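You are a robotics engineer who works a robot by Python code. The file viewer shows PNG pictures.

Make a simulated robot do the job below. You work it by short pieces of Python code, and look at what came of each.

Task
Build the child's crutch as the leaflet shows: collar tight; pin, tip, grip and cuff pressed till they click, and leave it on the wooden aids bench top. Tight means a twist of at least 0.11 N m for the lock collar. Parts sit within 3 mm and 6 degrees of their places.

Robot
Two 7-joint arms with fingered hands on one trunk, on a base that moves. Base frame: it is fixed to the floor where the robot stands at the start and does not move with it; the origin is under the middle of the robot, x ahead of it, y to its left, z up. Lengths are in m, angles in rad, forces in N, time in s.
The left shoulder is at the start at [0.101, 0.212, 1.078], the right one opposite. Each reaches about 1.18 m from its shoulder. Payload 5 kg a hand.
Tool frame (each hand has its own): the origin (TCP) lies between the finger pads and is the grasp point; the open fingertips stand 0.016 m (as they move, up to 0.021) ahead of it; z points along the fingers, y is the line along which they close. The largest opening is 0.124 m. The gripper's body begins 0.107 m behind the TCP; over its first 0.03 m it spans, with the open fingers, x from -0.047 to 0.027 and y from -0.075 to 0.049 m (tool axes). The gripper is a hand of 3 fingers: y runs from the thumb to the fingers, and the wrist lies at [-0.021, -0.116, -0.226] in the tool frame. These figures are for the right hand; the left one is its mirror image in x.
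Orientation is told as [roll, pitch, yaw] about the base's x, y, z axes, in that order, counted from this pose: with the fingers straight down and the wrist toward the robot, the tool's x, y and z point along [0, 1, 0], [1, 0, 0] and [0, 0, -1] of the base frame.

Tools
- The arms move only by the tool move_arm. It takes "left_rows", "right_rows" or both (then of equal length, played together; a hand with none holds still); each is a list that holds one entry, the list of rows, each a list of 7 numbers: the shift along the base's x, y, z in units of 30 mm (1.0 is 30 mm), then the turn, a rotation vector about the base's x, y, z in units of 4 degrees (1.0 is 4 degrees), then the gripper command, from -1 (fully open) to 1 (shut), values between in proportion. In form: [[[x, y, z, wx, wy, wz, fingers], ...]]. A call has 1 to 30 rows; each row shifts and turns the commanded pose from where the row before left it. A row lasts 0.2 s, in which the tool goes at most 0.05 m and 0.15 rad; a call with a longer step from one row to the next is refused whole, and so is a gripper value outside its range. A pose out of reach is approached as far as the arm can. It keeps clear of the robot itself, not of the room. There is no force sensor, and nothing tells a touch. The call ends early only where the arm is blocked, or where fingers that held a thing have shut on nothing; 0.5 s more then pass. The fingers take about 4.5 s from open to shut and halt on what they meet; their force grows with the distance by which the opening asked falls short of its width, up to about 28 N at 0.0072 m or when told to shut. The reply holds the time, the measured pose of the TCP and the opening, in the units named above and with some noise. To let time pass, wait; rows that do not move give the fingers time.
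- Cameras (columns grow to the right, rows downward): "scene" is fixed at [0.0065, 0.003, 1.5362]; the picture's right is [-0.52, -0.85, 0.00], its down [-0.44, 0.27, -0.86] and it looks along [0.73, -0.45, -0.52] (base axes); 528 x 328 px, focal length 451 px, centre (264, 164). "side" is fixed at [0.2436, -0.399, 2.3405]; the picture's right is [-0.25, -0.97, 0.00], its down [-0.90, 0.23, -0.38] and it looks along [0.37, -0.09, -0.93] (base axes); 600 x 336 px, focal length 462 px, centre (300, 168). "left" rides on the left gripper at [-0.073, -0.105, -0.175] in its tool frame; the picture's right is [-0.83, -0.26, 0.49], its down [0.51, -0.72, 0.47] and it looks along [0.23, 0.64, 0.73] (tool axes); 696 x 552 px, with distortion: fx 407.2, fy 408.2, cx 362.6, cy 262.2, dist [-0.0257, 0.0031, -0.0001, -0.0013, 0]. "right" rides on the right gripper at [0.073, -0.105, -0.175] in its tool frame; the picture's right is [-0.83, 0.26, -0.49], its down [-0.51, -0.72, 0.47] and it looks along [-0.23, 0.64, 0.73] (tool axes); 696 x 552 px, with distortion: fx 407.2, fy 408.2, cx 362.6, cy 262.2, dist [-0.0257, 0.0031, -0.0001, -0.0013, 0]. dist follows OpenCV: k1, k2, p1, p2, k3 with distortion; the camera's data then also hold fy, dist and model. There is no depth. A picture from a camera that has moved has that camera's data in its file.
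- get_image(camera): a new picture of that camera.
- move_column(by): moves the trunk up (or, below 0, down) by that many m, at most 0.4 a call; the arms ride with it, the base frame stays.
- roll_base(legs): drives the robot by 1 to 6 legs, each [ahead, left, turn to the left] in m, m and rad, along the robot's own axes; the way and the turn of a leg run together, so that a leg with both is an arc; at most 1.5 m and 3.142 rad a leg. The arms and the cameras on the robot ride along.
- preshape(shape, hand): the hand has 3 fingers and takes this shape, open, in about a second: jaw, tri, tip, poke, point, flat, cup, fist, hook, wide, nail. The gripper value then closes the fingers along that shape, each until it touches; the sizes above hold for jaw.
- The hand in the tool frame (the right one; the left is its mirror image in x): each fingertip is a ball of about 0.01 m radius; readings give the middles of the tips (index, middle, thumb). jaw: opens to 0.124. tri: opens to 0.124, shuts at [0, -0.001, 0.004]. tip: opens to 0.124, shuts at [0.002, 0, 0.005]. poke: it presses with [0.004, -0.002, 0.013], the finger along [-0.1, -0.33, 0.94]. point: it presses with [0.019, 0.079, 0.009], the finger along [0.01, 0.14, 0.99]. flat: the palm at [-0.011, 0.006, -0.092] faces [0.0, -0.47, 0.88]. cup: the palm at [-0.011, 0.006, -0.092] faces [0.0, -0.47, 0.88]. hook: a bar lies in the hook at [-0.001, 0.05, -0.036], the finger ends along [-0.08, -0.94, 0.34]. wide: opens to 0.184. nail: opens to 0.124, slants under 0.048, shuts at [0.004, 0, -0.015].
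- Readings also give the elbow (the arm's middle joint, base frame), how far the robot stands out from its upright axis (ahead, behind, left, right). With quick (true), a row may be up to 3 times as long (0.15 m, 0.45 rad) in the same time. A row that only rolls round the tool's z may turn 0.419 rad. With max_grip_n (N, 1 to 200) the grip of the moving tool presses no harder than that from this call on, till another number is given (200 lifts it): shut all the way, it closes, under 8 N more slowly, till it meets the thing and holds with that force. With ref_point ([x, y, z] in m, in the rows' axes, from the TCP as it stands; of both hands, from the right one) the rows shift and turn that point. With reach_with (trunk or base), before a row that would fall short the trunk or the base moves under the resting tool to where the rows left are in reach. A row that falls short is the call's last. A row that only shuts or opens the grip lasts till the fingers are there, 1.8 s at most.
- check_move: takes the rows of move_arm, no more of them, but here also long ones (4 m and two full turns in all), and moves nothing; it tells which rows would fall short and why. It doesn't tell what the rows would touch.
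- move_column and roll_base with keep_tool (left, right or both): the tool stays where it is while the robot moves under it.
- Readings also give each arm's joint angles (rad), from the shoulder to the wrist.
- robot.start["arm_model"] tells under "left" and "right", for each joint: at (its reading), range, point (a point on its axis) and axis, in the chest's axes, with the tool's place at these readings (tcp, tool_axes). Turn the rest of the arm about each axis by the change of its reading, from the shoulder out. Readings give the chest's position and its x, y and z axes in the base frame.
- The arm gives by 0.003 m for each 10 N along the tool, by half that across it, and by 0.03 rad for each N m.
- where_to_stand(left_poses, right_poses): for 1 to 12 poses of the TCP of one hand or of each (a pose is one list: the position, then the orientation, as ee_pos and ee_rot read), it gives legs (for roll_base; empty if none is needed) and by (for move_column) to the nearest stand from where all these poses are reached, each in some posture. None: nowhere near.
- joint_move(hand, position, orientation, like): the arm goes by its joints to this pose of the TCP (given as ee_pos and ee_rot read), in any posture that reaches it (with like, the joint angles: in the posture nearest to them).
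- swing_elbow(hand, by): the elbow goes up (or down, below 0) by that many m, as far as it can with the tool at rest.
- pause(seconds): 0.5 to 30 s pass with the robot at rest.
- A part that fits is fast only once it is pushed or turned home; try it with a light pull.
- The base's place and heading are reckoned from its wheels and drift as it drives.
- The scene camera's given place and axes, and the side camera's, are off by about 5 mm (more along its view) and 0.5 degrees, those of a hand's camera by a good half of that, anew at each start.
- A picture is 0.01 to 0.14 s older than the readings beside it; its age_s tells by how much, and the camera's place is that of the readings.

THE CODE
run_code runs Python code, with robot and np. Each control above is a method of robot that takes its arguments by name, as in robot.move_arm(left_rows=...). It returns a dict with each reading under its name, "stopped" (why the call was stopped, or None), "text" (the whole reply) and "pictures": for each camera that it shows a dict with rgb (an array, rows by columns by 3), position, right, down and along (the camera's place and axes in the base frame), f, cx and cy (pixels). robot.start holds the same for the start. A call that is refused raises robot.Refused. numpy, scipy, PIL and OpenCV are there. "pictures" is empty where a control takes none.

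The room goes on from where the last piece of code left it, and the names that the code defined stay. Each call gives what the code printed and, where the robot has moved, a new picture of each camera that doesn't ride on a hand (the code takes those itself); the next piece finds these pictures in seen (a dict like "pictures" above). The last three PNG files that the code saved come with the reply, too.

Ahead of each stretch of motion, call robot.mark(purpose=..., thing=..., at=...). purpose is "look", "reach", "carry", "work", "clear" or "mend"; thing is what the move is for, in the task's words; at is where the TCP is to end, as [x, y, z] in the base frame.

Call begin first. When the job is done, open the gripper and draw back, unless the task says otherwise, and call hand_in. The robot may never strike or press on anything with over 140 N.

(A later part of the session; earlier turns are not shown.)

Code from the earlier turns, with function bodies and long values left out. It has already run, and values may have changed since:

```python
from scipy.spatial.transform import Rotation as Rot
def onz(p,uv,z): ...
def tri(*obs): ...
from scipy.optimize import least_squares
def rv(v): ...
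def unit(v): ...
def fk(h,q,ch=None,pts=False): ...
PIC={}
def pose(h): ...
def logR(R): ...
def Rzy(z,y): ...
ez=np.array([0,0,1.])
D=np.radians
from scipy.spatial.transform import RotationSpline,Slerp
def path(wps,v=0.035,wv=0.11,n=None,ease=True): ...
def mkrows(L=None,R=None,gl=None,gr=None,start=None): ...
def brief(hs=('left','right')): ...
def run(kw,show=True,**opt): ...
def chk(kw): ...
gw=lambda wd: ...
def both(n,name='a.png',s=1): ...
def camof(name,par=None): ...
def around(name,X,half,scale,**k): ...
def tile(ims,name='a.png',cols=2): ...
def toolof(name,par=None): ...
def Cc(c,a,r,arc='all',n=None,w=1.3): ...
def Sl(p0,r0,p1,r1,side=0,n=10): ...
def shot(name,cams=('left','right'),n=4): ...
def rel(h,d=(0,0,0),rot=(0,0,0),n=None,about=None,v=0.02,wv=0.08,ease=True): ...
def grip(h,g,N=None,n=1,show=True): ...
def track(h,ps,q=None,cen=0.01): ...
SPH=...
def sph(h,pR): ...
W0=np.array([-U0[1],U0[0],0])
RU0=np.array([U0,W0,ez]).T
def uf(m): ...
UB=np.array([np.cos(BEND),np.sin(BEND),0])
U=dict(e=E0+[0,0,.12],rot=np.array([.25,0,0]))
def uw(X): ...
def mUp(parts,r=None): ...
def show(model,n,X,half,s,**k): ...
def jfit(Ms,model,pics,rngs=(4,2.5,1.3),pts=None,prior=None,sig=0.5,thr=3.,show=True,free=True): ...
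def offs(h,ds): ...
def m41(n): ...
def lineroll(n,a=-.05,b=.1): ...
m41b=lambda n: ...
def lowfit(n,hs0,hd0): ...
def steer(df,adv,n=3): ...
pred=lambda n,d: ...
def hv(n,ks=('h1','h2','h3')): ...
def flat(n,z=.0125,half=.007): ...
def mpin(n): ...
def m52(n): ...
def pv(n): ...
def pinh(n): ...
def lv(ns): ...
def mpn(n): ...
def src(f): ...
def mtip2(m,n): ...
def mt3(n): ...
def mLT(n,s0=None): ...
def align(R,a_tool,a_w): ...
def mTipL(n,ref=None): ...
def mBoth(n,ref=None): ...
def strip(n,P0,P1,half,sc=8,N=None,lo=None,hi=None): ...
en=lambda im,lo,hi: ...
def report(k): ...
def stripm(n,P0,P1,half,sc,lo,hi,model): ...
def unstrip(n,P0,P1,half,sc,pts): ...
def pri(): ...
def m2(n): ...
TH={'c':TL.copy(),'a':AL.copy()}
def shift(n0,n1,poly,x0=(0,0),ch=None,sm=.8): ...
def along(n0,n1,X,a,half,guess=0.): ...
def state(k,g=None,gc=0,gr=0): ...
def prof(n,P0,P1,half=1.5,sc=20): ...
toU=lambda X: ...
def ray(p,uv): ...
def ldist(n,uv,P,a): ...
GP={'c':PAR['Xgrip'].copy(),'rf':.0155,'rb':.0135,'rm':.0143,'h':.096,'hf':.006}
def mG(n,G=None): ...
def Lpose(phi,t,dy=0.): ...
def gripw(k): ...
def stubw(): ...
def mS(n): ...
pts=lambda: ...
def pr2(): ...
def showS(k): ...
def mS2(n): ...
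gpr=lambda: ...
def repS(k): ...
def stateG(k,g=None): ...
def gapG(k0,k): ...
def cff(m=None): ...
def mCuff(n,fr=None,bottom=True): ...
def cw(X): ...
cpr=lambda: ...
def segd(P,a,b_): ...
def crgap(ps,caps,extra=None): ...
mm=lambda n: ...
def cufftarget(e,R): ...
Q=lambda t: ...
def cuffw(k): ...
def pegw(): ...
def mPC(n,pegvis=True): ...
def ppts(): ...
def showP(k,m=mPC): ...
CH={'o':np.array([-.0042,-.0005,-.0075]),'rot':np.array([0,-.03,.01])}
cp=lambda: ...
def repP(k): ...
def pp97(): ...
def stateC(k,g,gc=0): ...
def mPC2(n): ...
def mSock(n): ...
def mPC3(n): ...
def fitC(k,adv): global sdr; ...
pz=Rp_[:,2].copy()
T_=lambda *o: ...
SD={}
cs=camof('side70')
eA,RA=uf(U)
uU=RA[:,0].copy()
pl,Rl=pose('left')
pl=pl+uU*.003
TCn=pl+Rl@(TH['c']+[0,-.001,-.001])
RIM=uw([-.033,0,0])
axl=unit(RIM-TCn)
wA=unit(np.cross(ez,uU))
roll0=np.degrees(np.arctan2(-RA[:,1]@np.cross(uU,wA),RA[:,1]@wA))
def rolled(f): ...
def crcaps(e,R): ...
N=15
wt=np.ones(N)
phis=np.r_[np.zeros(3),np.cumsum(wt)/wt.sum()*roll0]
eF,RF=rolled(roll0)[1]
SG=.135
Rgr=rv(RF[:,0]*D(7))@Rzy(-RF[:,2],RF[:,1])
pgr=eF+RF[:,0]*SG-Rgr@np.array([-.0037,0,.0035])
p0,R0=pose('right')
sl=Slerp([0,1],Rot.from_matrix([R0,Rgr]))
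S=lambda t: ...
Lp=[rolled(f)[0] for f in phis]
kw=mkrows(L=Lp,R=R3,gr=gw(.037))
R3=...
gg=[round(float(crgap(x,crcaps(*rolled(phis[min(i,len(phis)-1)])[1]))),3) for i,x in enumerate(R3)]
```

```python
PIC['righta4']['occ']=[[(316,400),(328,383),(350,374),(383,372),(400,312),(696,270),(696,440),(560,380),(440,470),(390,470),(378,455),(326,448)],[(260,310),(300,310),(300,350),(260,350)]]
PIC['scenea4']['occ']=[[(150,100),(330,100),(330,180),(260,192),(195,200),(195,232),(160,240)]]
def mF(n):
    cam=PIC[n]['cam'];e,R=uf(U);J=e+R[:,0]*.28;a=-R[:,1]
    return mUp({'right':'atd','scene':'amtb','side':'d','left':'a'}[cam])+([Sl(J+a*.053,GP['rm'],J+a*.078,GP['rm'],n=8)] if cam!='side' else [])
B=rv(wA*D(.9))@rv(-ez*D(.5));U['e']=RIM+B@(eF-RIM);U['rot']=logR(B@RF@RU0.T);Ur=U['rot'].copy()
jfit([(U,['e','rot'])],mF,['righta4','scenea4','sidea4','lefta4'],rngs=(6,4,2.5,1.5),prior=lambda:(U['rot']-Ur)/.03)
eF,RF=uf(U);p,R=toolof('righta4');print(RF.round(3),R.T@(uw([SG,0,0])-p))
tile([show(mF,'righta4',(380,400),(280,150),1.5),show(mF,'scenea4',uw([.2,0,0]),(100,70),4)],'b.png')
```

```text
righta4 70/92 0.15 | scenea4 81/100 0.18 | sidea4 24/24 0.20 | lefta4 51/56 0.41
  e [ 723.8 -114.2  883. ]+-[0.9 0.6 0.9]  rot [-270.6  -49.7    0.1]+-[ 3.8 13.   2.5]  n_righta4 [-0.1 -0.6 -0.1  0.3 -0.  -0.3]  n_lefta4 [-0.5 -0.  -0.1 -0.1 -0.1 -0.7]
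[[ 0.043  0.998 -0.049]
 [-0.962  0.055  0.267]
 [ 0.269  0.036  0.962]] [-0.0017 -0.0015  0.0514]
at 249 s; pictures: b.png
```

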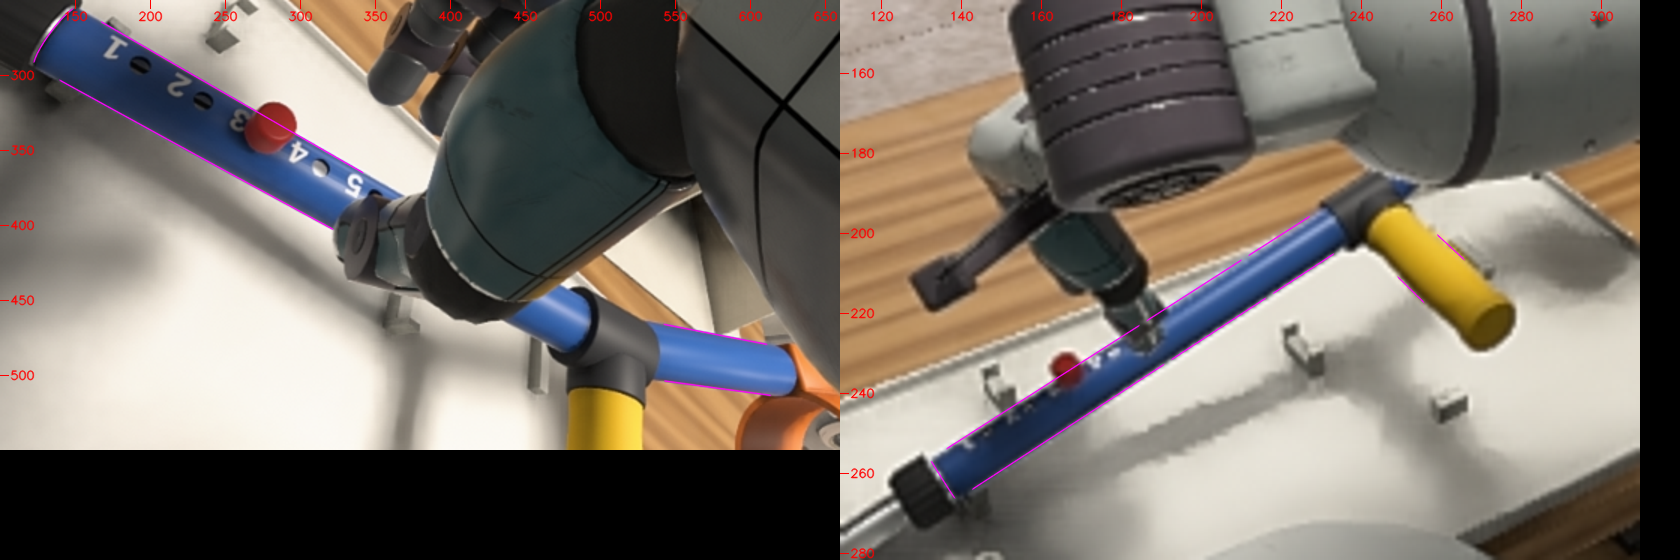

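```python
d=R@np.array([.001,-.0017,.0514-.002]);Rn=align(R,np.array([-1.,0,0]),RF[:,0])
run(mkrows(R=rel('right',d,logR(Rn@R.T),n=4)),show=False)
grip('right',1,200,n=2)
shot('a5',cams=('left','right','scene','side'),n=6)
for c in('right','scene'): PIC[c+'a5']['occ']=PIC[c+'a4']['occ']
PIC['righta5']['occ']=[[(316,400),(328,370),(350,360),(383,360),(400,312),(696,270),(696,440),(560,380),(440,470),(390,470),(378,455),(326,448)],[(285,270),(335,270),(335,325),(285,325)]]
Ur=U['rot'].copy();jfit([(U,['e','rot'])],mF,['righta5','scenea5','lefta5'],rngs=(5,3,1.5),prior=lambda:(U['rot']-Ur)/.02)
eF,RF=uf(U);HLp=[toolof(h+'a5') for h in('left','right')];HL=[(RF.T@(p_-eF),RF.T@R_) for p_,R_ in HLp]
def crpose(g,slope,yaw=-.05,roll=0.):   # g: tube axis point at s=SG ; slope>0: cuff end up ; roll>0: grip end down
    u=np.array([np.sin(yaw)*np.cos(D(slope)),-np.cos(yaw)*np.cos(D(slope)),np.sin(D(slope))]);w=unit(np.cross(ez,u));return np.array(g,float),rv(u*D(roll))@np.c_[u,w,np.cross(u,w)]
def hands(g,R): e=g-R[:,0]*SG;return [(e+R@p_,R@R_) for p_,R_ in HL]
def crpts(g,R):
    e=g-R[:,0]*SG;caps=crcaps(e,R)+[(e,e-R[:,0]*.25,.0095),(e-R[:,0]*.286,e-R[:,0]*.287,.0185)]
    return np.vstack([np.c_[np.linspace(a,b_,max(2,int(np.linalg.norm(b_-a)/.008))),np.full(max(2,int(np.linalg.norm(b_-a)/.008)),r)] for a,b_,r in caps])
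t2=SD['t1']+SD['b2']-SD['b1'];f2=SD['f1']+SD['b2']-SD['b1']
OBS=[(SD['g1b'],SD['g1t']),(SD['g2b'],SD['g2t'])]+[(SD['t1']+(SD['f1']-SD['t1'])*t,t2+(f2-t2)*t) for t in np.linspace(0,1,20)]
def standgap(P): return min((segd(P[:,:3],a,b_)-P[:,3]).min() for a,b_ in OBS)
gF=eF+RF[:,0]*SG;sl_=-7.5;gE,RE=crpose([.888,-.622,.93],sl_,roll=2);P=crpts(gE,RE);gE[2]+=.849+.006-(P[:,2]-P[:,3]).min()
CW=[(gF,RF),crpose(gF+[.002,-.004,.035],7,.04,2),crpose([.755,-.34,.975],-1,.02,2),crpose([.835,-.55,.972],-5,-.025,2),crpose([.884,-.618,.953],-7,-.048,2),(gE,RE)]
CP=path(CW,v=.028,wv=.045);print(len(CP))
LL=[hands(*x)[0] for x in CP];RR=[hands(*x)[1] for x in CP]
for x,l,r_ in zip(CP,LL,RR):
    P=crpts(*x);print(x[0].round(3),'low %.3f'%(P[:-1][P[:-1,1]<-.05,2]-P[:-1][P[:-1,1]<-.05,3]).min(),'stand %.3f %.3f'%(standgap(P),standgap(np.c_[sph('right',r_),SPH[:,3]])),'L',l[0].round(3),'Lwrist',(l[0]+l[1]@[.021,-.116,-.226]).round(3))
kw=mkrows(L=LL,R=RR,start={'left':HLp[0],'right':HLp[1]});chk(kw)
print([fk('left',np.array([q]),pts=True) is not None for q,m in track('left',LL)][:1],min(m for q,m in track('left',LL)),min(m for q,m in track('right',RR)))
```

```text
t 251.4 right width 0.0185 [[0.0076, 0.0195, 0.0042], [-0.0158, 0.0198, 0.0043], [-0.0003, -0.0203, 0.0032]]
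righta5 51/92 0.16 | scenea5 75/100 0.25 | lefta5 51/56 0.49
  e [ 724.3 -113.2  883. ]+-[0.9 0.6 0.9]  rot [-278.   -46.8    0.9]+-[ 3.9 12.9  2.8]  n_righta5 [ 0.3  0.3 -0.4 -0.  -0.1  0. ]  n_lefta5 [-0.5  0.1  0.1 -0.1 -0.2 -0.9]
21
[ 0.73  -0.243  0.926] low 0.866 stand 0.158 0.298 L [0.708 0.159 0.824] Lwrist [0.583 0.363 0.737]
[ 0.731 -0.243  0.935] low 0.883 stand 0.157 0.294 L [0.709 0.162 0.849] Lwrist [0.583 0.37  0.77 ]
[ 0.731 -0.244  0.945] low 0.901 stand 0.155 0.288 L [0.71  0.164 0.876] Lwrist [0.584 0.375 0.807]
[ 0.732 -0.246  0.953] low 0.918 stand 0.153 0.282 L [0.711 0.165 0.903] Lwrist [0.586 0.379 0.843]
[ 0.734 -0.254  0.961] low 0.933 stand 0.150 0.271 L [0.715 0.159 0.928] Lwrist [0.591 0.376 0.878]
[ 0.74  -0.279  0.967] low 0.942 stand 0.147 0.246 L [0.723 0.136 0.952] Lwrist [0.6   0.355 0.911]
[ 0.746 -0.305  0.972] low 0.938 stand 0.147 0.220 L [0.731 0.11  0.97 ] Lwrist [0.609 0.331 0.935]
[ 0.753 -0.332  0.975] low 0.933 stand 0.148 0.194 L [0.74  0.083 0.984] Lwrist [0.619 0.306 0.956]
[ 0.76  -0.358  0.975] low 0.924 stand 0.147 0.170 L [0.75  0.057 0.995] Lwrist [0.63  0.281 0.973]
[ 0.768 -0.384  0.975] low 0.918 stand 0.147 0.148 L [0.76  0.03  1.003] Lwrist [0.641 0.255 0.985]
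[ 0.777 -0.41   0.975] low 0.914 stand 0.146 0.128 L [0.77  0.004 1.007] Lwrist [0.653 0.229 0.992]
[ 0.786 -0.436  0.974] low 0.911 stand 0.145 0.111 L [ 0.781 -0.023  1.01 ] Lwrist [0.665 0.204 0.997]
[ 0.795 -0.462  0.974] low 0.909 stand 0.130 0.096 L [ 0.793 -0.048  1.011] Lwrist [0.677 0.179 0.999]
[ 0.805 -0.487  0.974] low 0.908 stand 0.117 0.086 L [ 0.805 -0.074  1.012] Lwrist [0.691 0.154 1.   ]
[ 0.816 -0.512  0.973] low 0.907 stand 0.108 0.079 L [ 0.818 -0.099  1.012] Lwrist [0.706 0.129 1.   ]
[ 0.828 -0.537  0.972] low 0.905 stand 0.103 0.070 L [ 0.833 -0.124  1.013] Lwrist [0.722 0.105 1.002]
[ 0.841 -0.561  0.971] low 0.902 stand 0.098 0.054 L [ 0.849 -0.148  1.014] Lwrist [0.74  0.082 1.005]
[ 0.857 -0.584  0.968] low 0.896 stand 0.087 0.043 L [ 0.868 -0.171  1.014] Lwrist [0.76  0.06  1.007]
[ 0.873 -0.605  0.962] low 0.886 stand 0.070 0.039 L [ 0.887 -0.193  1.013] Lwrist [0.781 0.039 1.008]
[ 0.885 -0.62   0.95 ] low 0.869 stand 0.054 0.041 L [ 0.902 -0.209  1.007] Lwrist [0.797 0.024 1.005]
[ 0.888 -0.622  0.938] low 0.855 stand 0.048 0.039 L [ 0.905 -0.211  0.998] Lwrist [0.8   0.021 0.997]
every row is in reach
Traceback (most recent call last):
  File "code185", line 25, in <module>
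    print([fk('left',np.array([q]),pts=True) is not None for q,m in track('left',LL)][:1],min(m for q,m in track('left',LL)),min(m for q,m in track('right',RR)))
           ~~^^^^^^^^^^^^^^^^^^^^^^^^^^^^^^^
  File "code4", line 22, in fk
    Ri=_rod(m['ax'][i],q[i]-m['at'][i]); ti=m['pt'][i]-Ri@m['pt'][i]
  File "code4", line 14, in _rod
    K=np.array([[0,-a[2],a[1]],[a[2],0,-a[0]],[-a[1],a[0],0]]);return np.eye(3)+np.sin(t)*K+(1-np.cos(t))*K@K
                                                                                ~~~~~~~~~^~
ValueError: operands could not be broadcast together with shapes (7,) (3,3)
at 251 s; pictures: scene, side
```

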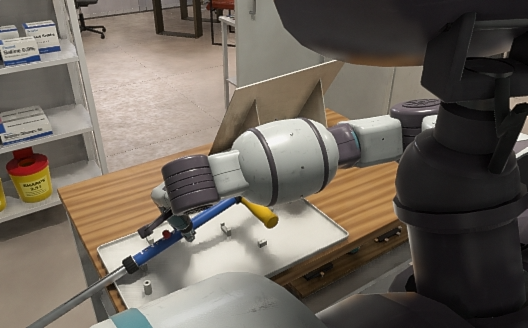

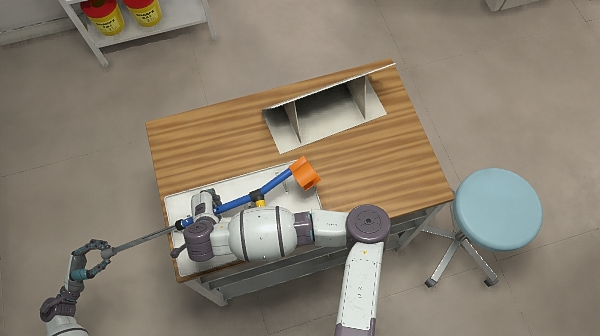

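```python
robot.mark(purpose='carry',thing='crutch',at=list(map(float,RR[-1][0])))
run(kw)
shot('a6',cams=('left','right','scene','side'),n=6);both('a6')
U['e']=gE-RE[:,0]*SG;U['rot']=logR(RE@RU0.T)
def mAll(n):
    e,R=uf(U);J=e+R[:,0]*.28;Rc=cufftarget(e,R);c0=J+Rc[:,2]*.129+Rc[:,0]*.0465
    return mF(n)+[Cc(c0,Rc[:,2],.038),Cc(c0+Rc[:,2]*.06,Rc[:,2],.038)]
tile([show(mAll,'scenea6',uw([.2,0,0]),(100,70),4),show(mAll,'sidea6',uw([.2,0,0]),(100,70),4)],'b.png')
```

```text
t 256.1 stopped: None
left [0.9066, -0.2131, 0.996] [-1.445, -0.066, -0.052] w 0.0268 q [1.077, 0.408, -0.545, 1.337, 1.843, -0.627, 0.278] elb [0.3852, 0.1641, 0.943]
right [0.887, -0.6209, 0.938] [0.142, -0.124, -0.068] w 0.0179 q [1.63, 1.063, -1.349, 1.55, 1.016, -0.77, 0.757] elb [0.3335, -0.834, 1.1935]
left joints allow a turn about the tool's z of : [1.396, -2.443]
right joints allow a turn about the tool's z of : [2.793, -2.443]
at 256 s; pictures: scene, side, a.png, b.png
```

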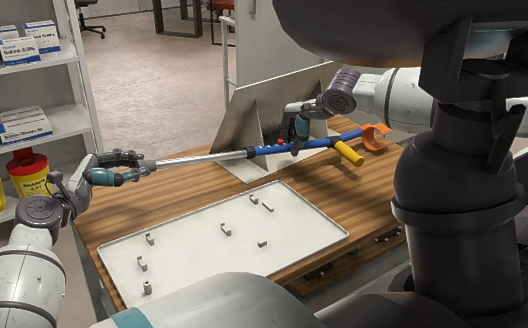

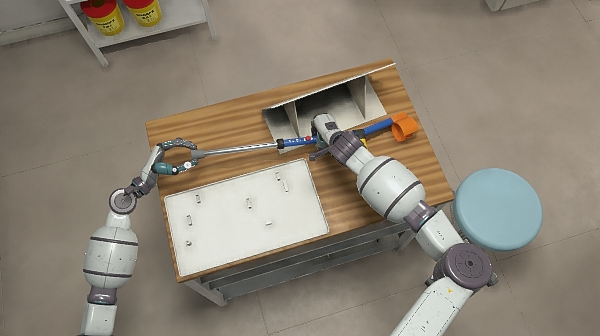

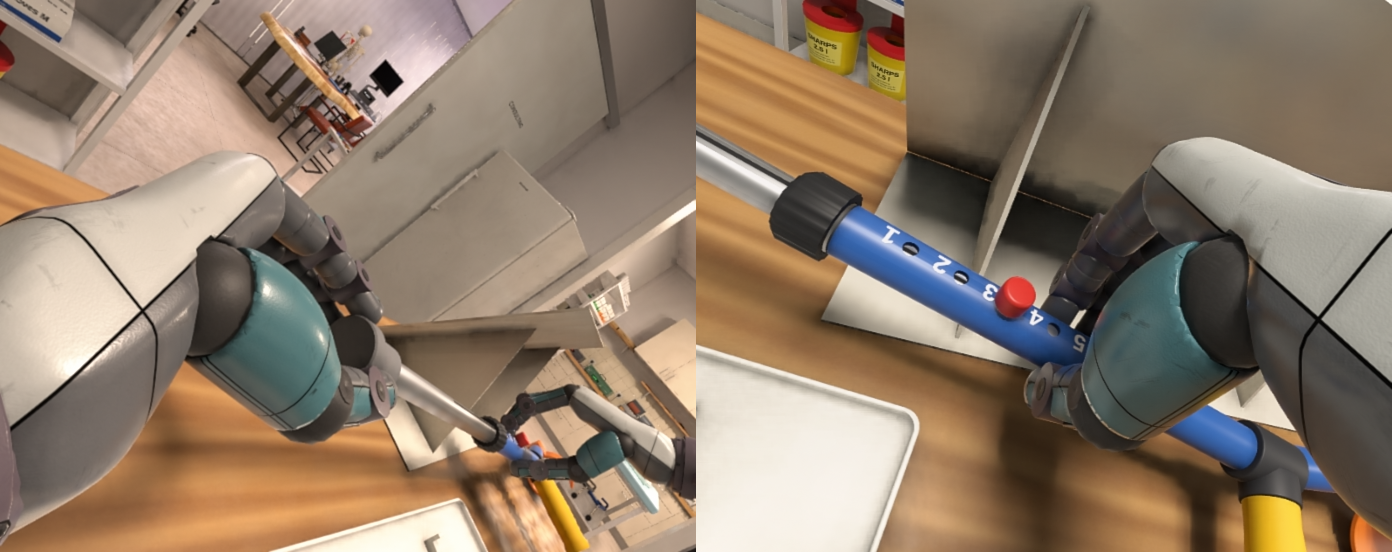

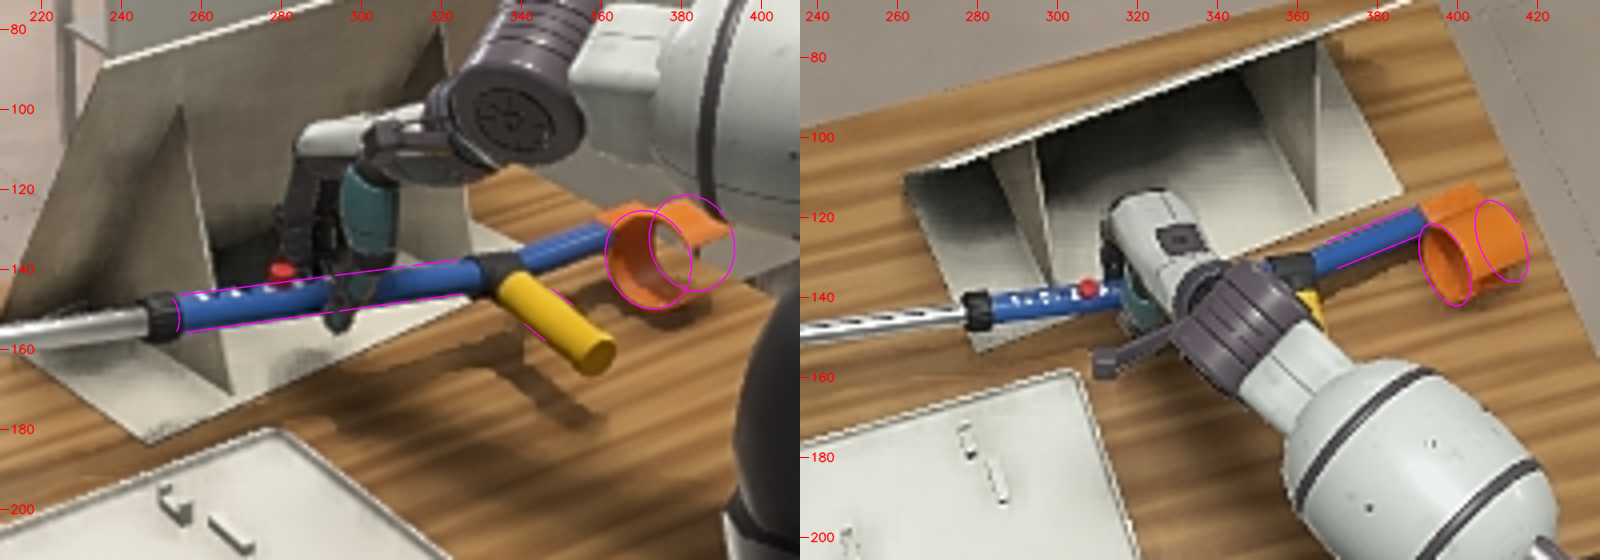

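```python
PIC['righta6']['occ']=PIC['righta5']['occ']+[[(600,400),(696,400),(696,552),(640,500)]];PIC['scenea6']['occ']=[[(275,100),(312,100),(312,140),(302,158),(288,158),(288,145),(275,143)]]
def mAll2(n):
    e,R=uf(U);J=e+R[:,0]*.28;Rc=cufftarget(e,R);c0=J+Rc[:,2]*.129+Rc[:,0]*.0465;cam=PIC[n]['cam']
    return mF(n)+(mUp('d')+[Cc(c0,Rc[:,2],.038,(-2.2,-.6,-Rc[:,0]),12)] if cam=='scene' else mUp('b') if cam=='right' else [])
Ur=U['rot'].copy();jfit([(U,['e','rot'])],mAll2,['righta6','scenea6','sidea6','lefta6'],rngs=(4,2.5,1.5),prior=lambda:(U['rot']-Ur)/.02)
eF,RF=uf(U);gF=eF+RF[:,0]*SG;P=crpts(gF,RF);print('lowest',(P[:,2]-P[:,3]).min(),gF,RF.round(3),'tip',uw([-.287,0,0]))
HLp=[toolof(h+'a6') for h in('left','right')];HL=[(RF.T@(p_-eF),RF.T@R_) for p_,R_ in HLp];rl=np.degrees(np.arcsin(RF[2,1]))
gE,RE=crpose([.890,-.623,.9],-3.8,yaw=np.arcsin(RF[0,0]),roll=rl);P=crpts(gE,RE);gE[2]+=.849-(P[:,2]-P[:,3]).min()
CP=path([(gF,RF),(gE,RE)],n=6);LL=[hands(*x)[0] for x in CP];RR=[hands(*x)[1] for x in CP];l=LL[-1];print(gE,l[0]);Sp=sph('left',l);print(np.c_[Sp[:,:2],Sp[:,2]-SPH[:,3]].round(3))
```

```text
righta6 57/104 0.09 | scenea6 107/136 0.25 | sidea6 24/24 0.10 | lefta6 47/56 0.21
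  e [ 892.3 -489.1  957.2]+-[0.8 0.7 0.7]  rot [ 137.2  -59.  -100.4]+-[ 2.9 10.4  2.7]  n_righta6 [ 0.2 -0.1 -0.4  0.4 -0.1  0. ]  n_lefta6 [-0.7  0.  -0.5  0.6  0.2 -1. ]
lowest 0.8538613633223666 [ 0.8861 -0.6227  0.9387] [[-0.046  0.997 -0.066]
 [-0.99  -0.055 -0.133]
 [-0.137  0.059  0.989]] tip [ 0.9056 -0.2051  0.9964]
[ 0.89   -0.623   0.9102] [ 0.9092 -0.2098  0.938 ]
[[ 0.939 -0.211  0.915]
 [ 0.879 -0.208  0.916]
 [ 0.961 -0.172  0.906]
 [ 0.944 -0.112  0.905]
 [ 0.871 -0.168  0.913]
 [ 0.873 -0.118  0.91 ]
 [ 0.886 -0.068  0.894]
 [ 0.839 -0.025  0.872]
 [ 0.805  0.022  0.862]
 [ 0.773  0.068  0.837]
 [ 0.8   -0.024  0.991]
 [ 0.815 -0.017  0.962]]
at 256 s; pictures: none, as the robot has not moved
```

```python
robot.mark(purpose='carry',thing='crutch',at=list(map(float,RR[-1][0])))
run(mkrows(L=LL,R=RR,start={'left':HLp[0],'right':HLp[1]}),show=False)
grip('left',gw(.05))
shot('a7',cams=('left','right','scene','side'),n=6)
for c in('right',): PIC[c+'a7']['occ']=PIC[c+'a6']['occ']
PIC['scenea7']['occ']=[[(x,y+10) for x,y in PIC['scenea6']['occ'][0]]]
U['e']=gE-RE[:,0]*SG;U['rot']=logR(RE@RU0.T)
Ur=U['rot'].copy();jfit([(U,['e','rot'])],mAll2,['righta7','scenea7','sidea7','lefta7'],rngs=(4,2.5,1.5),prior=lambda:(U['rot']-Ur)/.02)
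eF,RF=uf(U);gF=eF+RF[:,0]*SG;P=crpts(gF,RF);print('lowest',(P[:,2]-P[:,3]).min(),gF,RF.round(3),'tip',uw([-.287,0,0]));brief()
both('a7');tile([show(mAll,'scenea7',uw([.2,0,0]),(100,70),4),show(mAll,'sidea7',uw([.2,0,0]),(100,70),4)],'b.png')
```

```text
t 259.2 left width 0.0503 [[-0.008, 0.0347, 0.0051], [0.016, 0.0351, 0.0041], [0.0, -0.036, 0.004]]
righta7 33/104 0.47 | scenea7 94/136 0.33 | sidea7 24/24 0.45 | lefta7 50/56 0.19
  e [ 894.6 -489.3  919.9]+-[1.  0.7 0.9]  rot [ 63.1 -89.2 -93. ]+-[ 3.5 11.4  3. ]  n_righta7 [-0.2  0.1 -0.5  1.4 -0.  -1. ]  n_lefta7 [-0.7 -0.  -0.6  0.2  0.2 -0.8]
lowest 0.851631841050851 [ 0.8892 -0.624   0.9114] [[-0.04   0.995 -0.092]
 [-0.997 -0.046 -0.059]
 [-0.063  0.089  0.994]] tip [ 0.9062 -0.2031  0.9379]
t 259.2 stopped: None
left [0.9091, -0.2111, 0.9393] [-1.517, -0.064, -0.046] w 0.0503 q [1.012, 0.311, -0.44, 1.203, 1.948, -0.698, 0.061] elb [0.3724, 0.1273, 0.9142]
right [0.8924, -0.6218, 0.9108] [0.071, -0.125, -0.06] w 0.018 q [1.604, 1.035, -1.36, 1.532, 0.92, -0.778, 0.785] elb [0.3419, -0.8214, 1.1802]
at 259 s; pictures: scene, side, a.png, b.png
```

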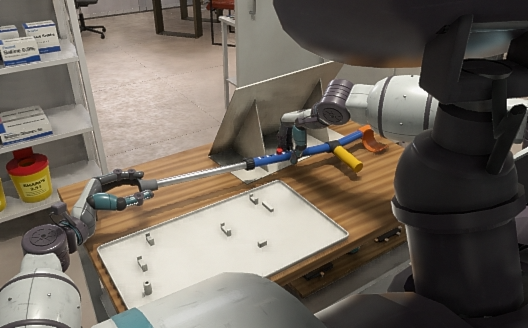

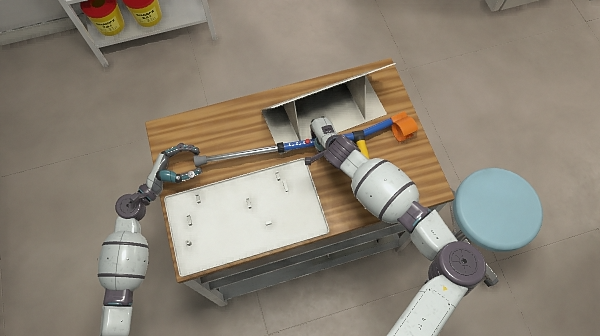

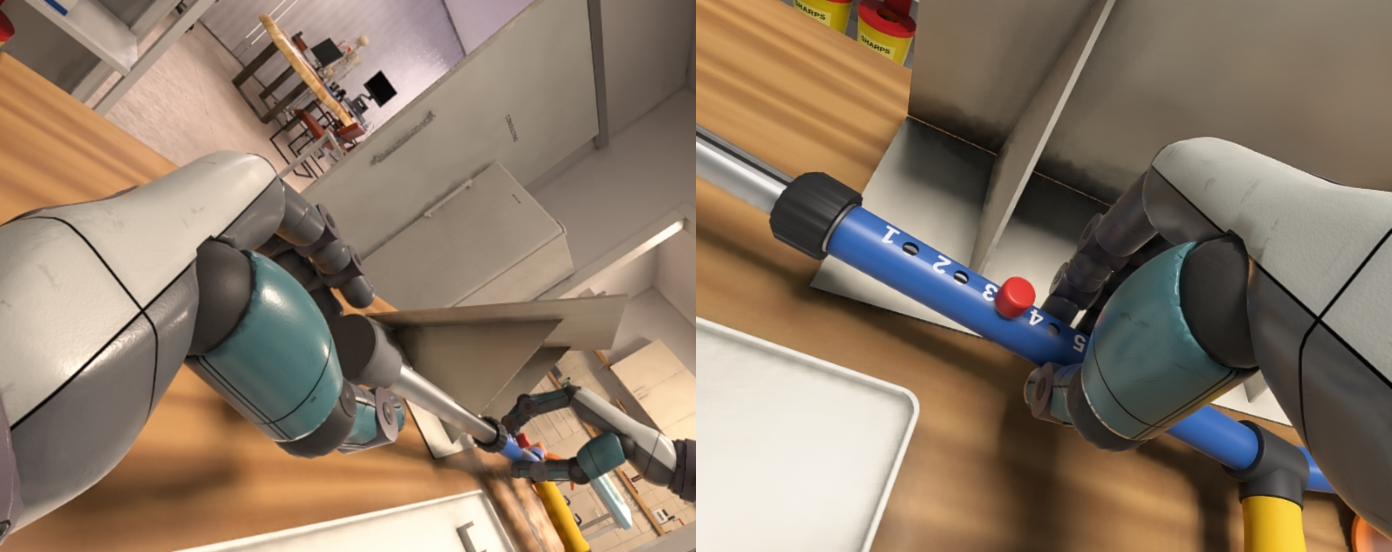

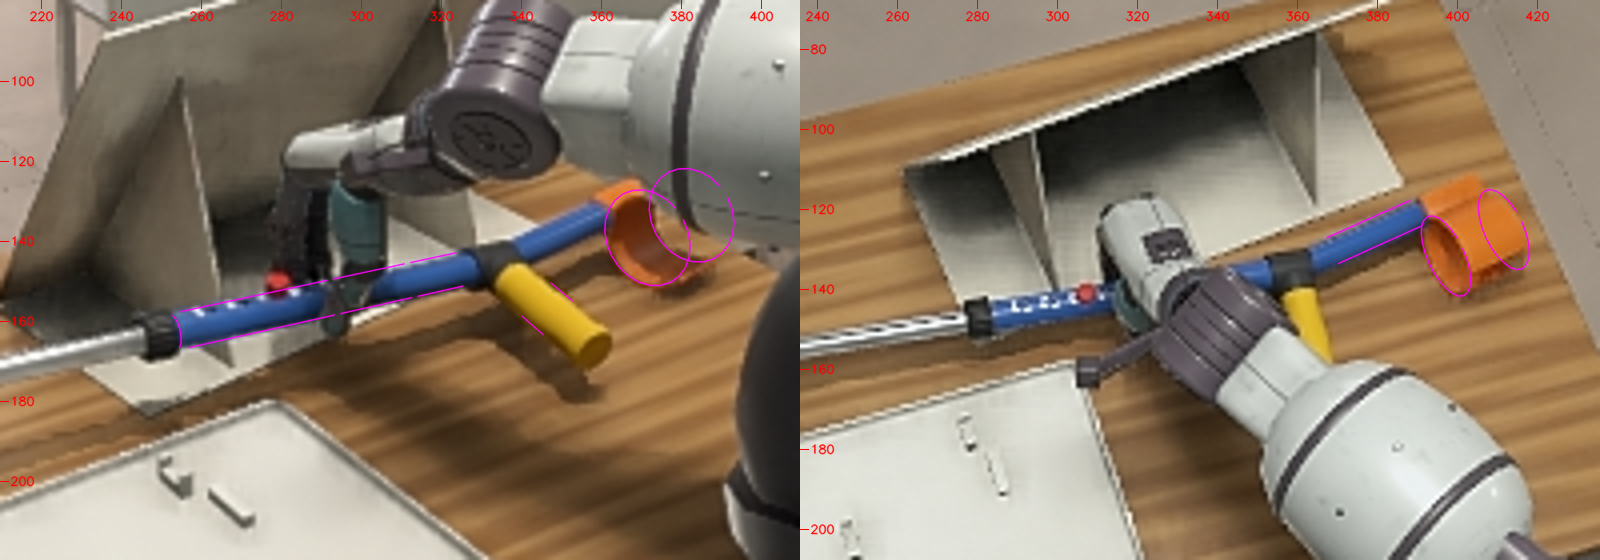

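```python
HLp=[toolof(h+'a7') for h in('left','right')];rl=4.;gF,RF=crpose(gF,np.degrees(np.arcsin(RF[2,0])),np.arcsin(RF[0,0]),rl);eF=gF-RF[:,0]*SG
HL=[(RF.T@(p_-eF),RF.T@R_) for p_,R_ in HLp];yw=np.arcsin(RF[0,0])
def lows(x):
    g,R=crpose([gF[0],gF[1],x[0]],x[1],yw,x[2]);P=crpts(g,R);z=P[:,2]-P[:,3];s_=(P[:,:3]-g)@R[:,0]+SG;w=(P[:,:3]-g)@R[:,1]
    return np.array([z[s_<-.28].min(),z[s_>.38].min(),z[(w<-.08)].min()])-.8503
x=least_squares(lows,[.88,1.5,8],x_scale=[.001,.1,1]).x;print(x)
gE,RE=crpose([gF[0]-.001,gF[1]+.002,x[0]],x[1],yw,x[2]);CP=path([(gF,RF),(gE,RE)],n=7);CP=CP[:-1]+path([CP[-2],CP[-1]],n=2);RR=[HLp[1]]*2+[hands(*c)[1] for c in CP]
pl,Rl=HLp[0];LL=path([(pl,Rl),(pl+[0,.035,.006],Rl),(pl+[-.12,.24,.11],Rl)],n=len(RR))
print(standgap(np.c_[sph('right',RR[-1]),SPH[:,3]]),RR[-1][0])
robot.mark(purpose='carry',thing='crutch',at=list(map(float,RR[-1][0])))
run(mkrows(L=LL,R=RR,start={'left':HLp[0],'right':HLp[1]}))
shot('a8',cams=('left','right','scene','side'),n=6)
U['e']=gE-RE[:,0]*SG;U['rot']=logR(RE@RU0.T)
mT=lambda n:[Cc(uw([-.287,0,0]),uf(U)[1][:,0],.0185)]
both('a8');tile([show(mAll,'scenea8',uw([.3,0,0]),(66,46),6),show(mT,'scenea8',uw([-.26,0,0]),(40,28),10),show(mT,'lefta8',uw([-.26,0,0]),(50,35),8),around('sidea8',uw([.1,0,0]),(130,70),3)],'b.png')
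```

```text
[ 0.8821  1.8016 10.3134]
0.025938990310970703 [ 0.8911 -0.6197  0.8813]
t 261.7 stopped: None
left [0.7895, 0.0292, 1.0508] [-1.52, -0.066, -0.044] w 0.051 q [0.789, 0.742, -0.213, 1.587, 2.133, -0.819, 0.243] elb [0.2506, 0.3123, 0.9539]
right [0.8898, -0.6197, 0.8807] [-0.03, -0.229, -0.042] w 0.0182 q [1.527, 1.031, -1.351, 1.583, 0.628, -0.752, 0.948] elb [0.337, -0.8258, 1.1604]
left joints allow a turn about the tool's z of : [1.92, -2.793]
right joints allow a turn about the tool's z of : [2.618, -0.349]
at 262 s; pictures: scene, side, a.png, b.png
```

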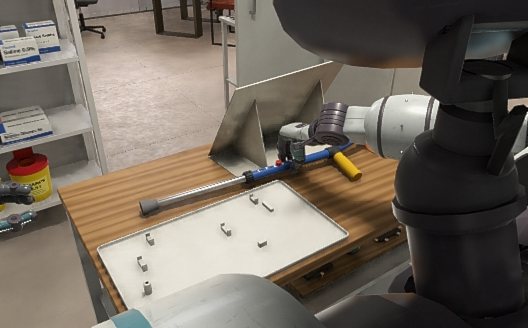

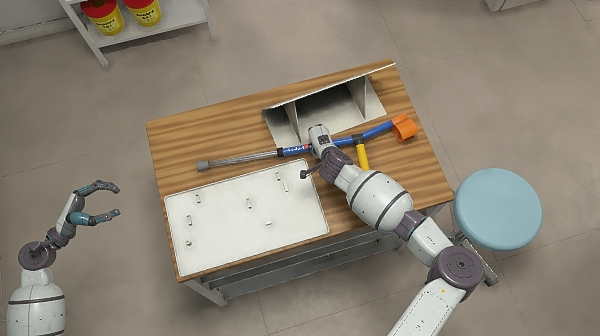

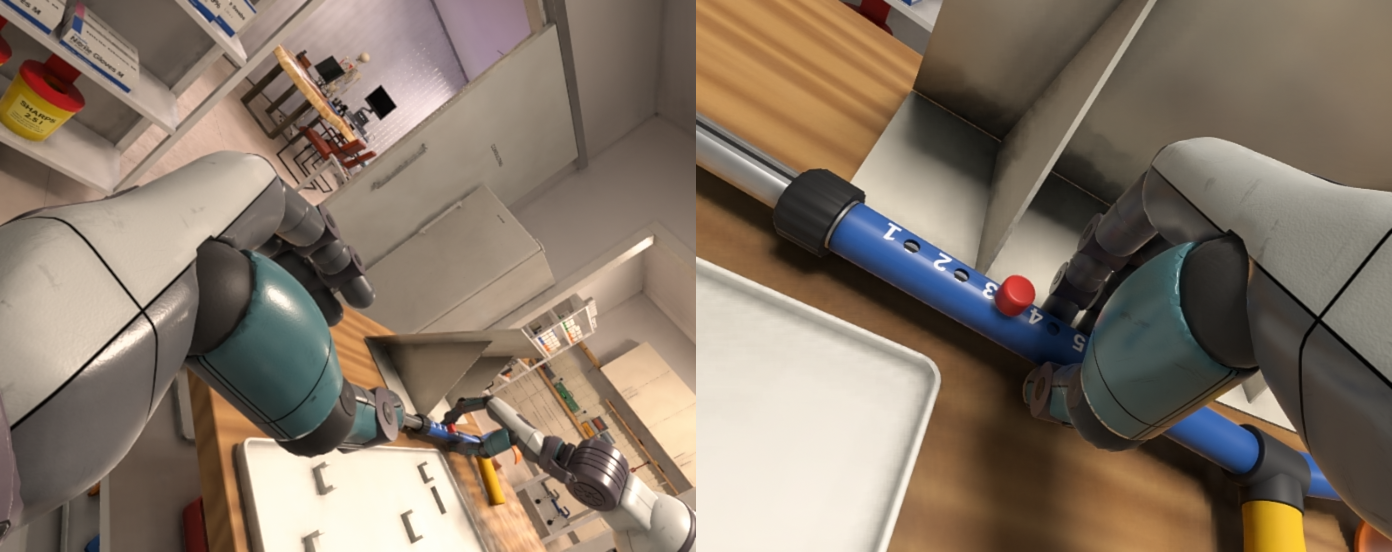

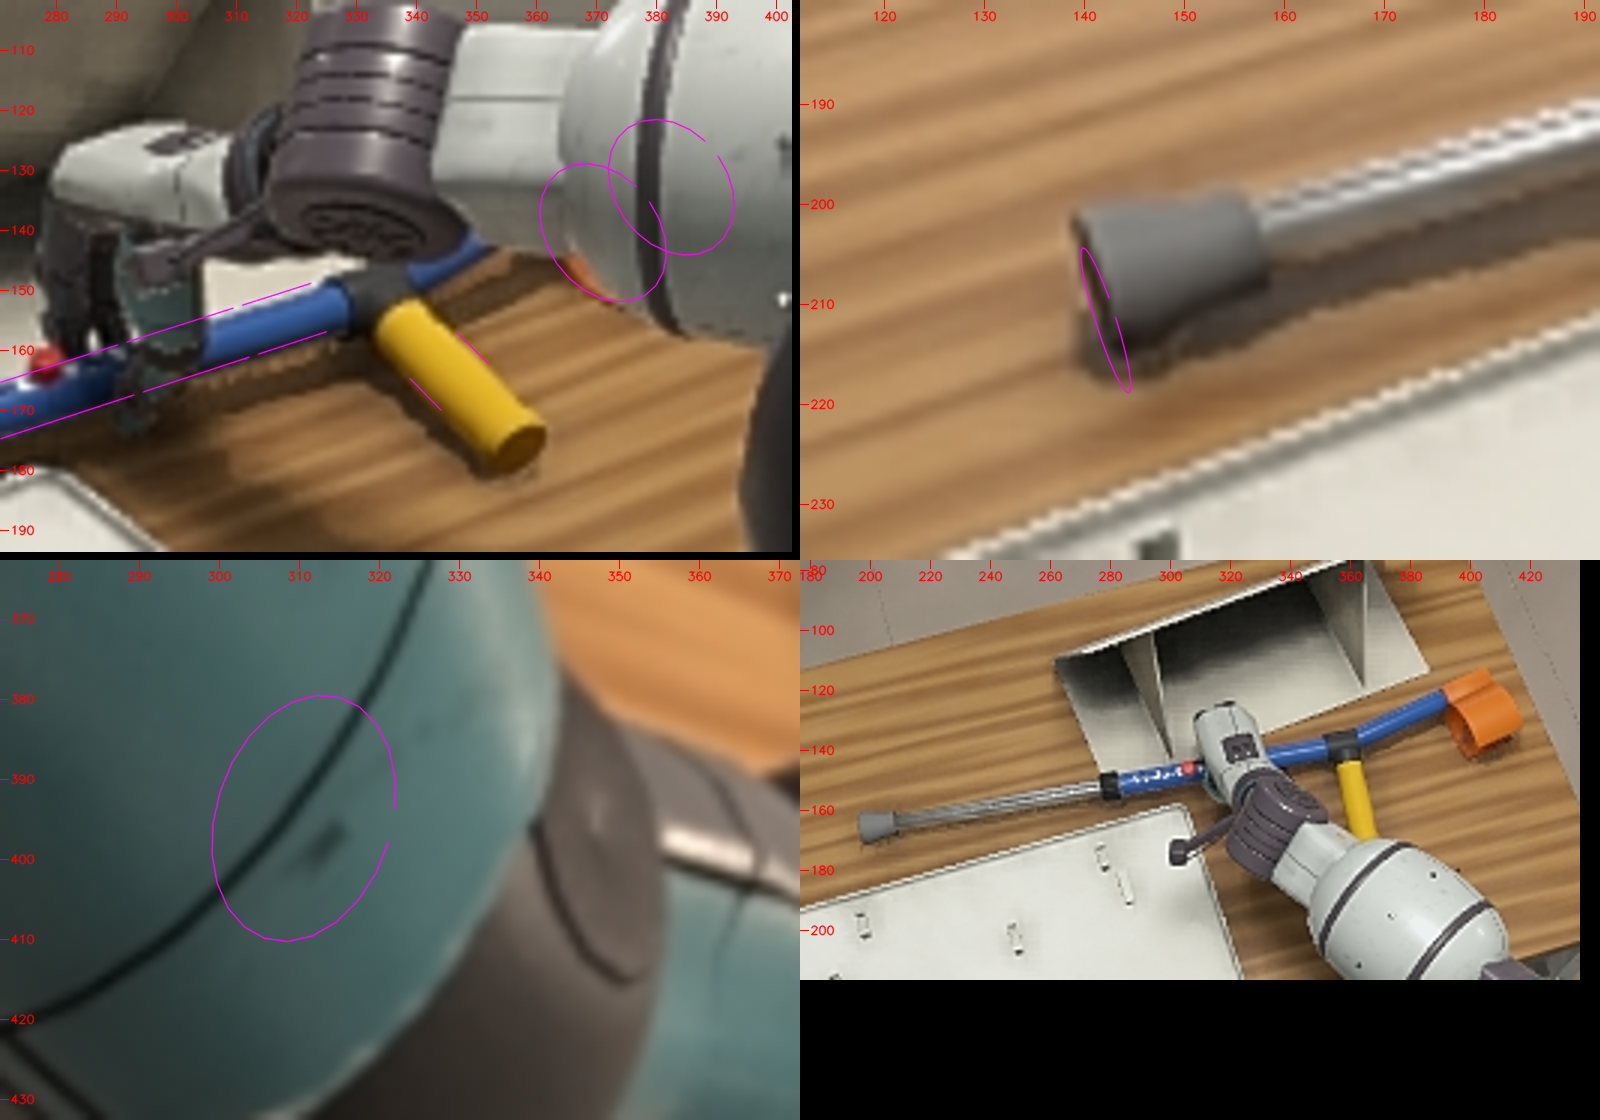

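```python
TP={'c':uw([-.287,0,0])+[.002,0,.008]};u_=uf(U)[1][:,0]
mT=lambda n:[Cc(TP['c'],u_,.0185,'near',w=1.2),Sl(TP['c']+u_*.003,.0182,TP['c']+u_*.026,.0148,n=8),Cc(TP['c']+u_*.0395,u_,.0138,'near',w=1.2)]
jfit([(TP,['c'])],mT,['scenea8','sidea8'],rngs=(3,2,1.5));hgt=TP['c'][2]-.0185-.8497;print(hgt)
tile([show(mT,'scenea8',TP['c'],(30,20),12),show(mT,'sidea8',TP['c'],(30,20),12)],'b.png')
if hgt>.0015:
    dz=min(hgt*.4+.0005,.006);run(mkrows(R=rel('right',[0,0,-dz],-W0*hgt/.7,n=3)))
```

```text
scenea8 38/40 0.17 | sidea8 38/40 0.14
  c [ 914.8 -201.7  873.1]+-[1.8 0.7 2. ]
0.004867427816307779
t 262.5 stopped: None
right [0.8907, -0.6202, 0.8807] [-0.03, -0.235, -0.042] w 0.0182 q [1.524, 1.03, -1.349, 1.583, 0.614, -0.752, 0.953] elb [0.3363, -0.8235, 1.162]
right joints allow a turn about the tool's z of : [2.618, -0.524]
at 262 s; pictures: scene, side, b.png
```

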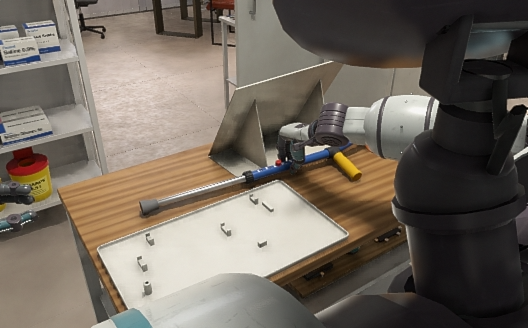

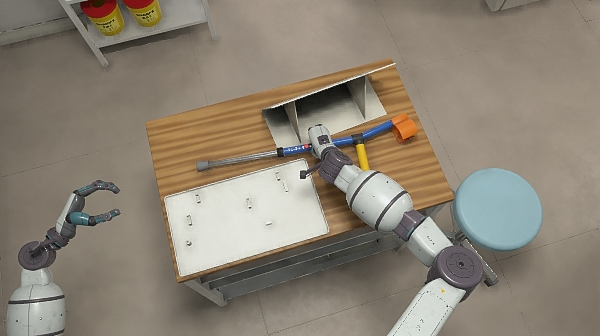

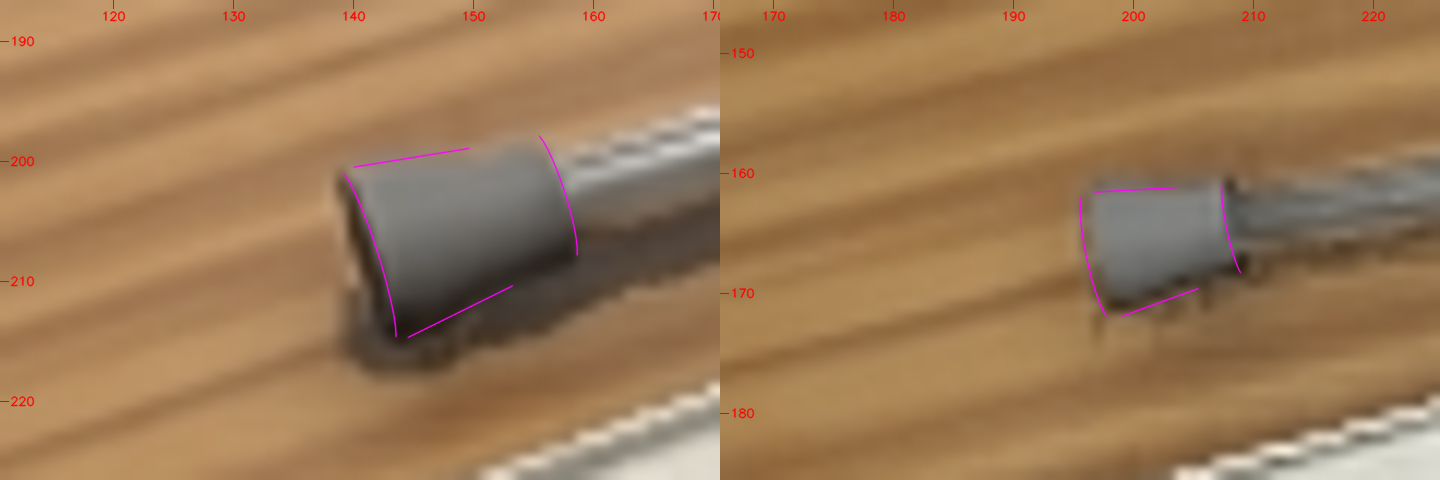

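```python
p0,R0=pose('right');pe=np.array([.76,-.61,1.07])
R4=path([(p0,R0),(p0-R0[:,2]*.05,R0),(pe,R0)],v=.03);print(min(standgap(np.c_[sph('right',x),SPH[:,3]]) for x in R4))
robot.mark(purpose='clear',thing='crutch',at=list(map(float,pe)))
grip('right',gw(.045))
run(mkrows(R=R4,gr=[gw(.045)]*3+[gw(.06)]))
shot('a9',cams=('left','right','scene','side'),n=8);both('a9')
tile([around('scenea9',(262,170),(140,62),6)],'b.png',cols=1);tile([around('sidea9',(305,145),(130,55),6.4)],'c.png',cols=1)
```

```text
0.027895798156824594
t 263.9 right width 0.0449 [[0.0083, 0.0331, 0.0056], [-0.0163, 0.0329, 0.0056], [-0.0016, -0.0332, 0.0039]]
t 266.3 stopped: None
right [0.7593, -0.6112, 1.0715] [-0.031, -0.239, -0.044] w 0.0577 q [1.719, 1.311, -1.29, 2.049, 0.819, -1.038, 0.942] elb [0.24, -0.8828, 1.243]
right joints allow a turn about the tool's z of : [2.094, -3.665]
at 266 s; pictures: scene, side, a.png, b.png, c.png
```

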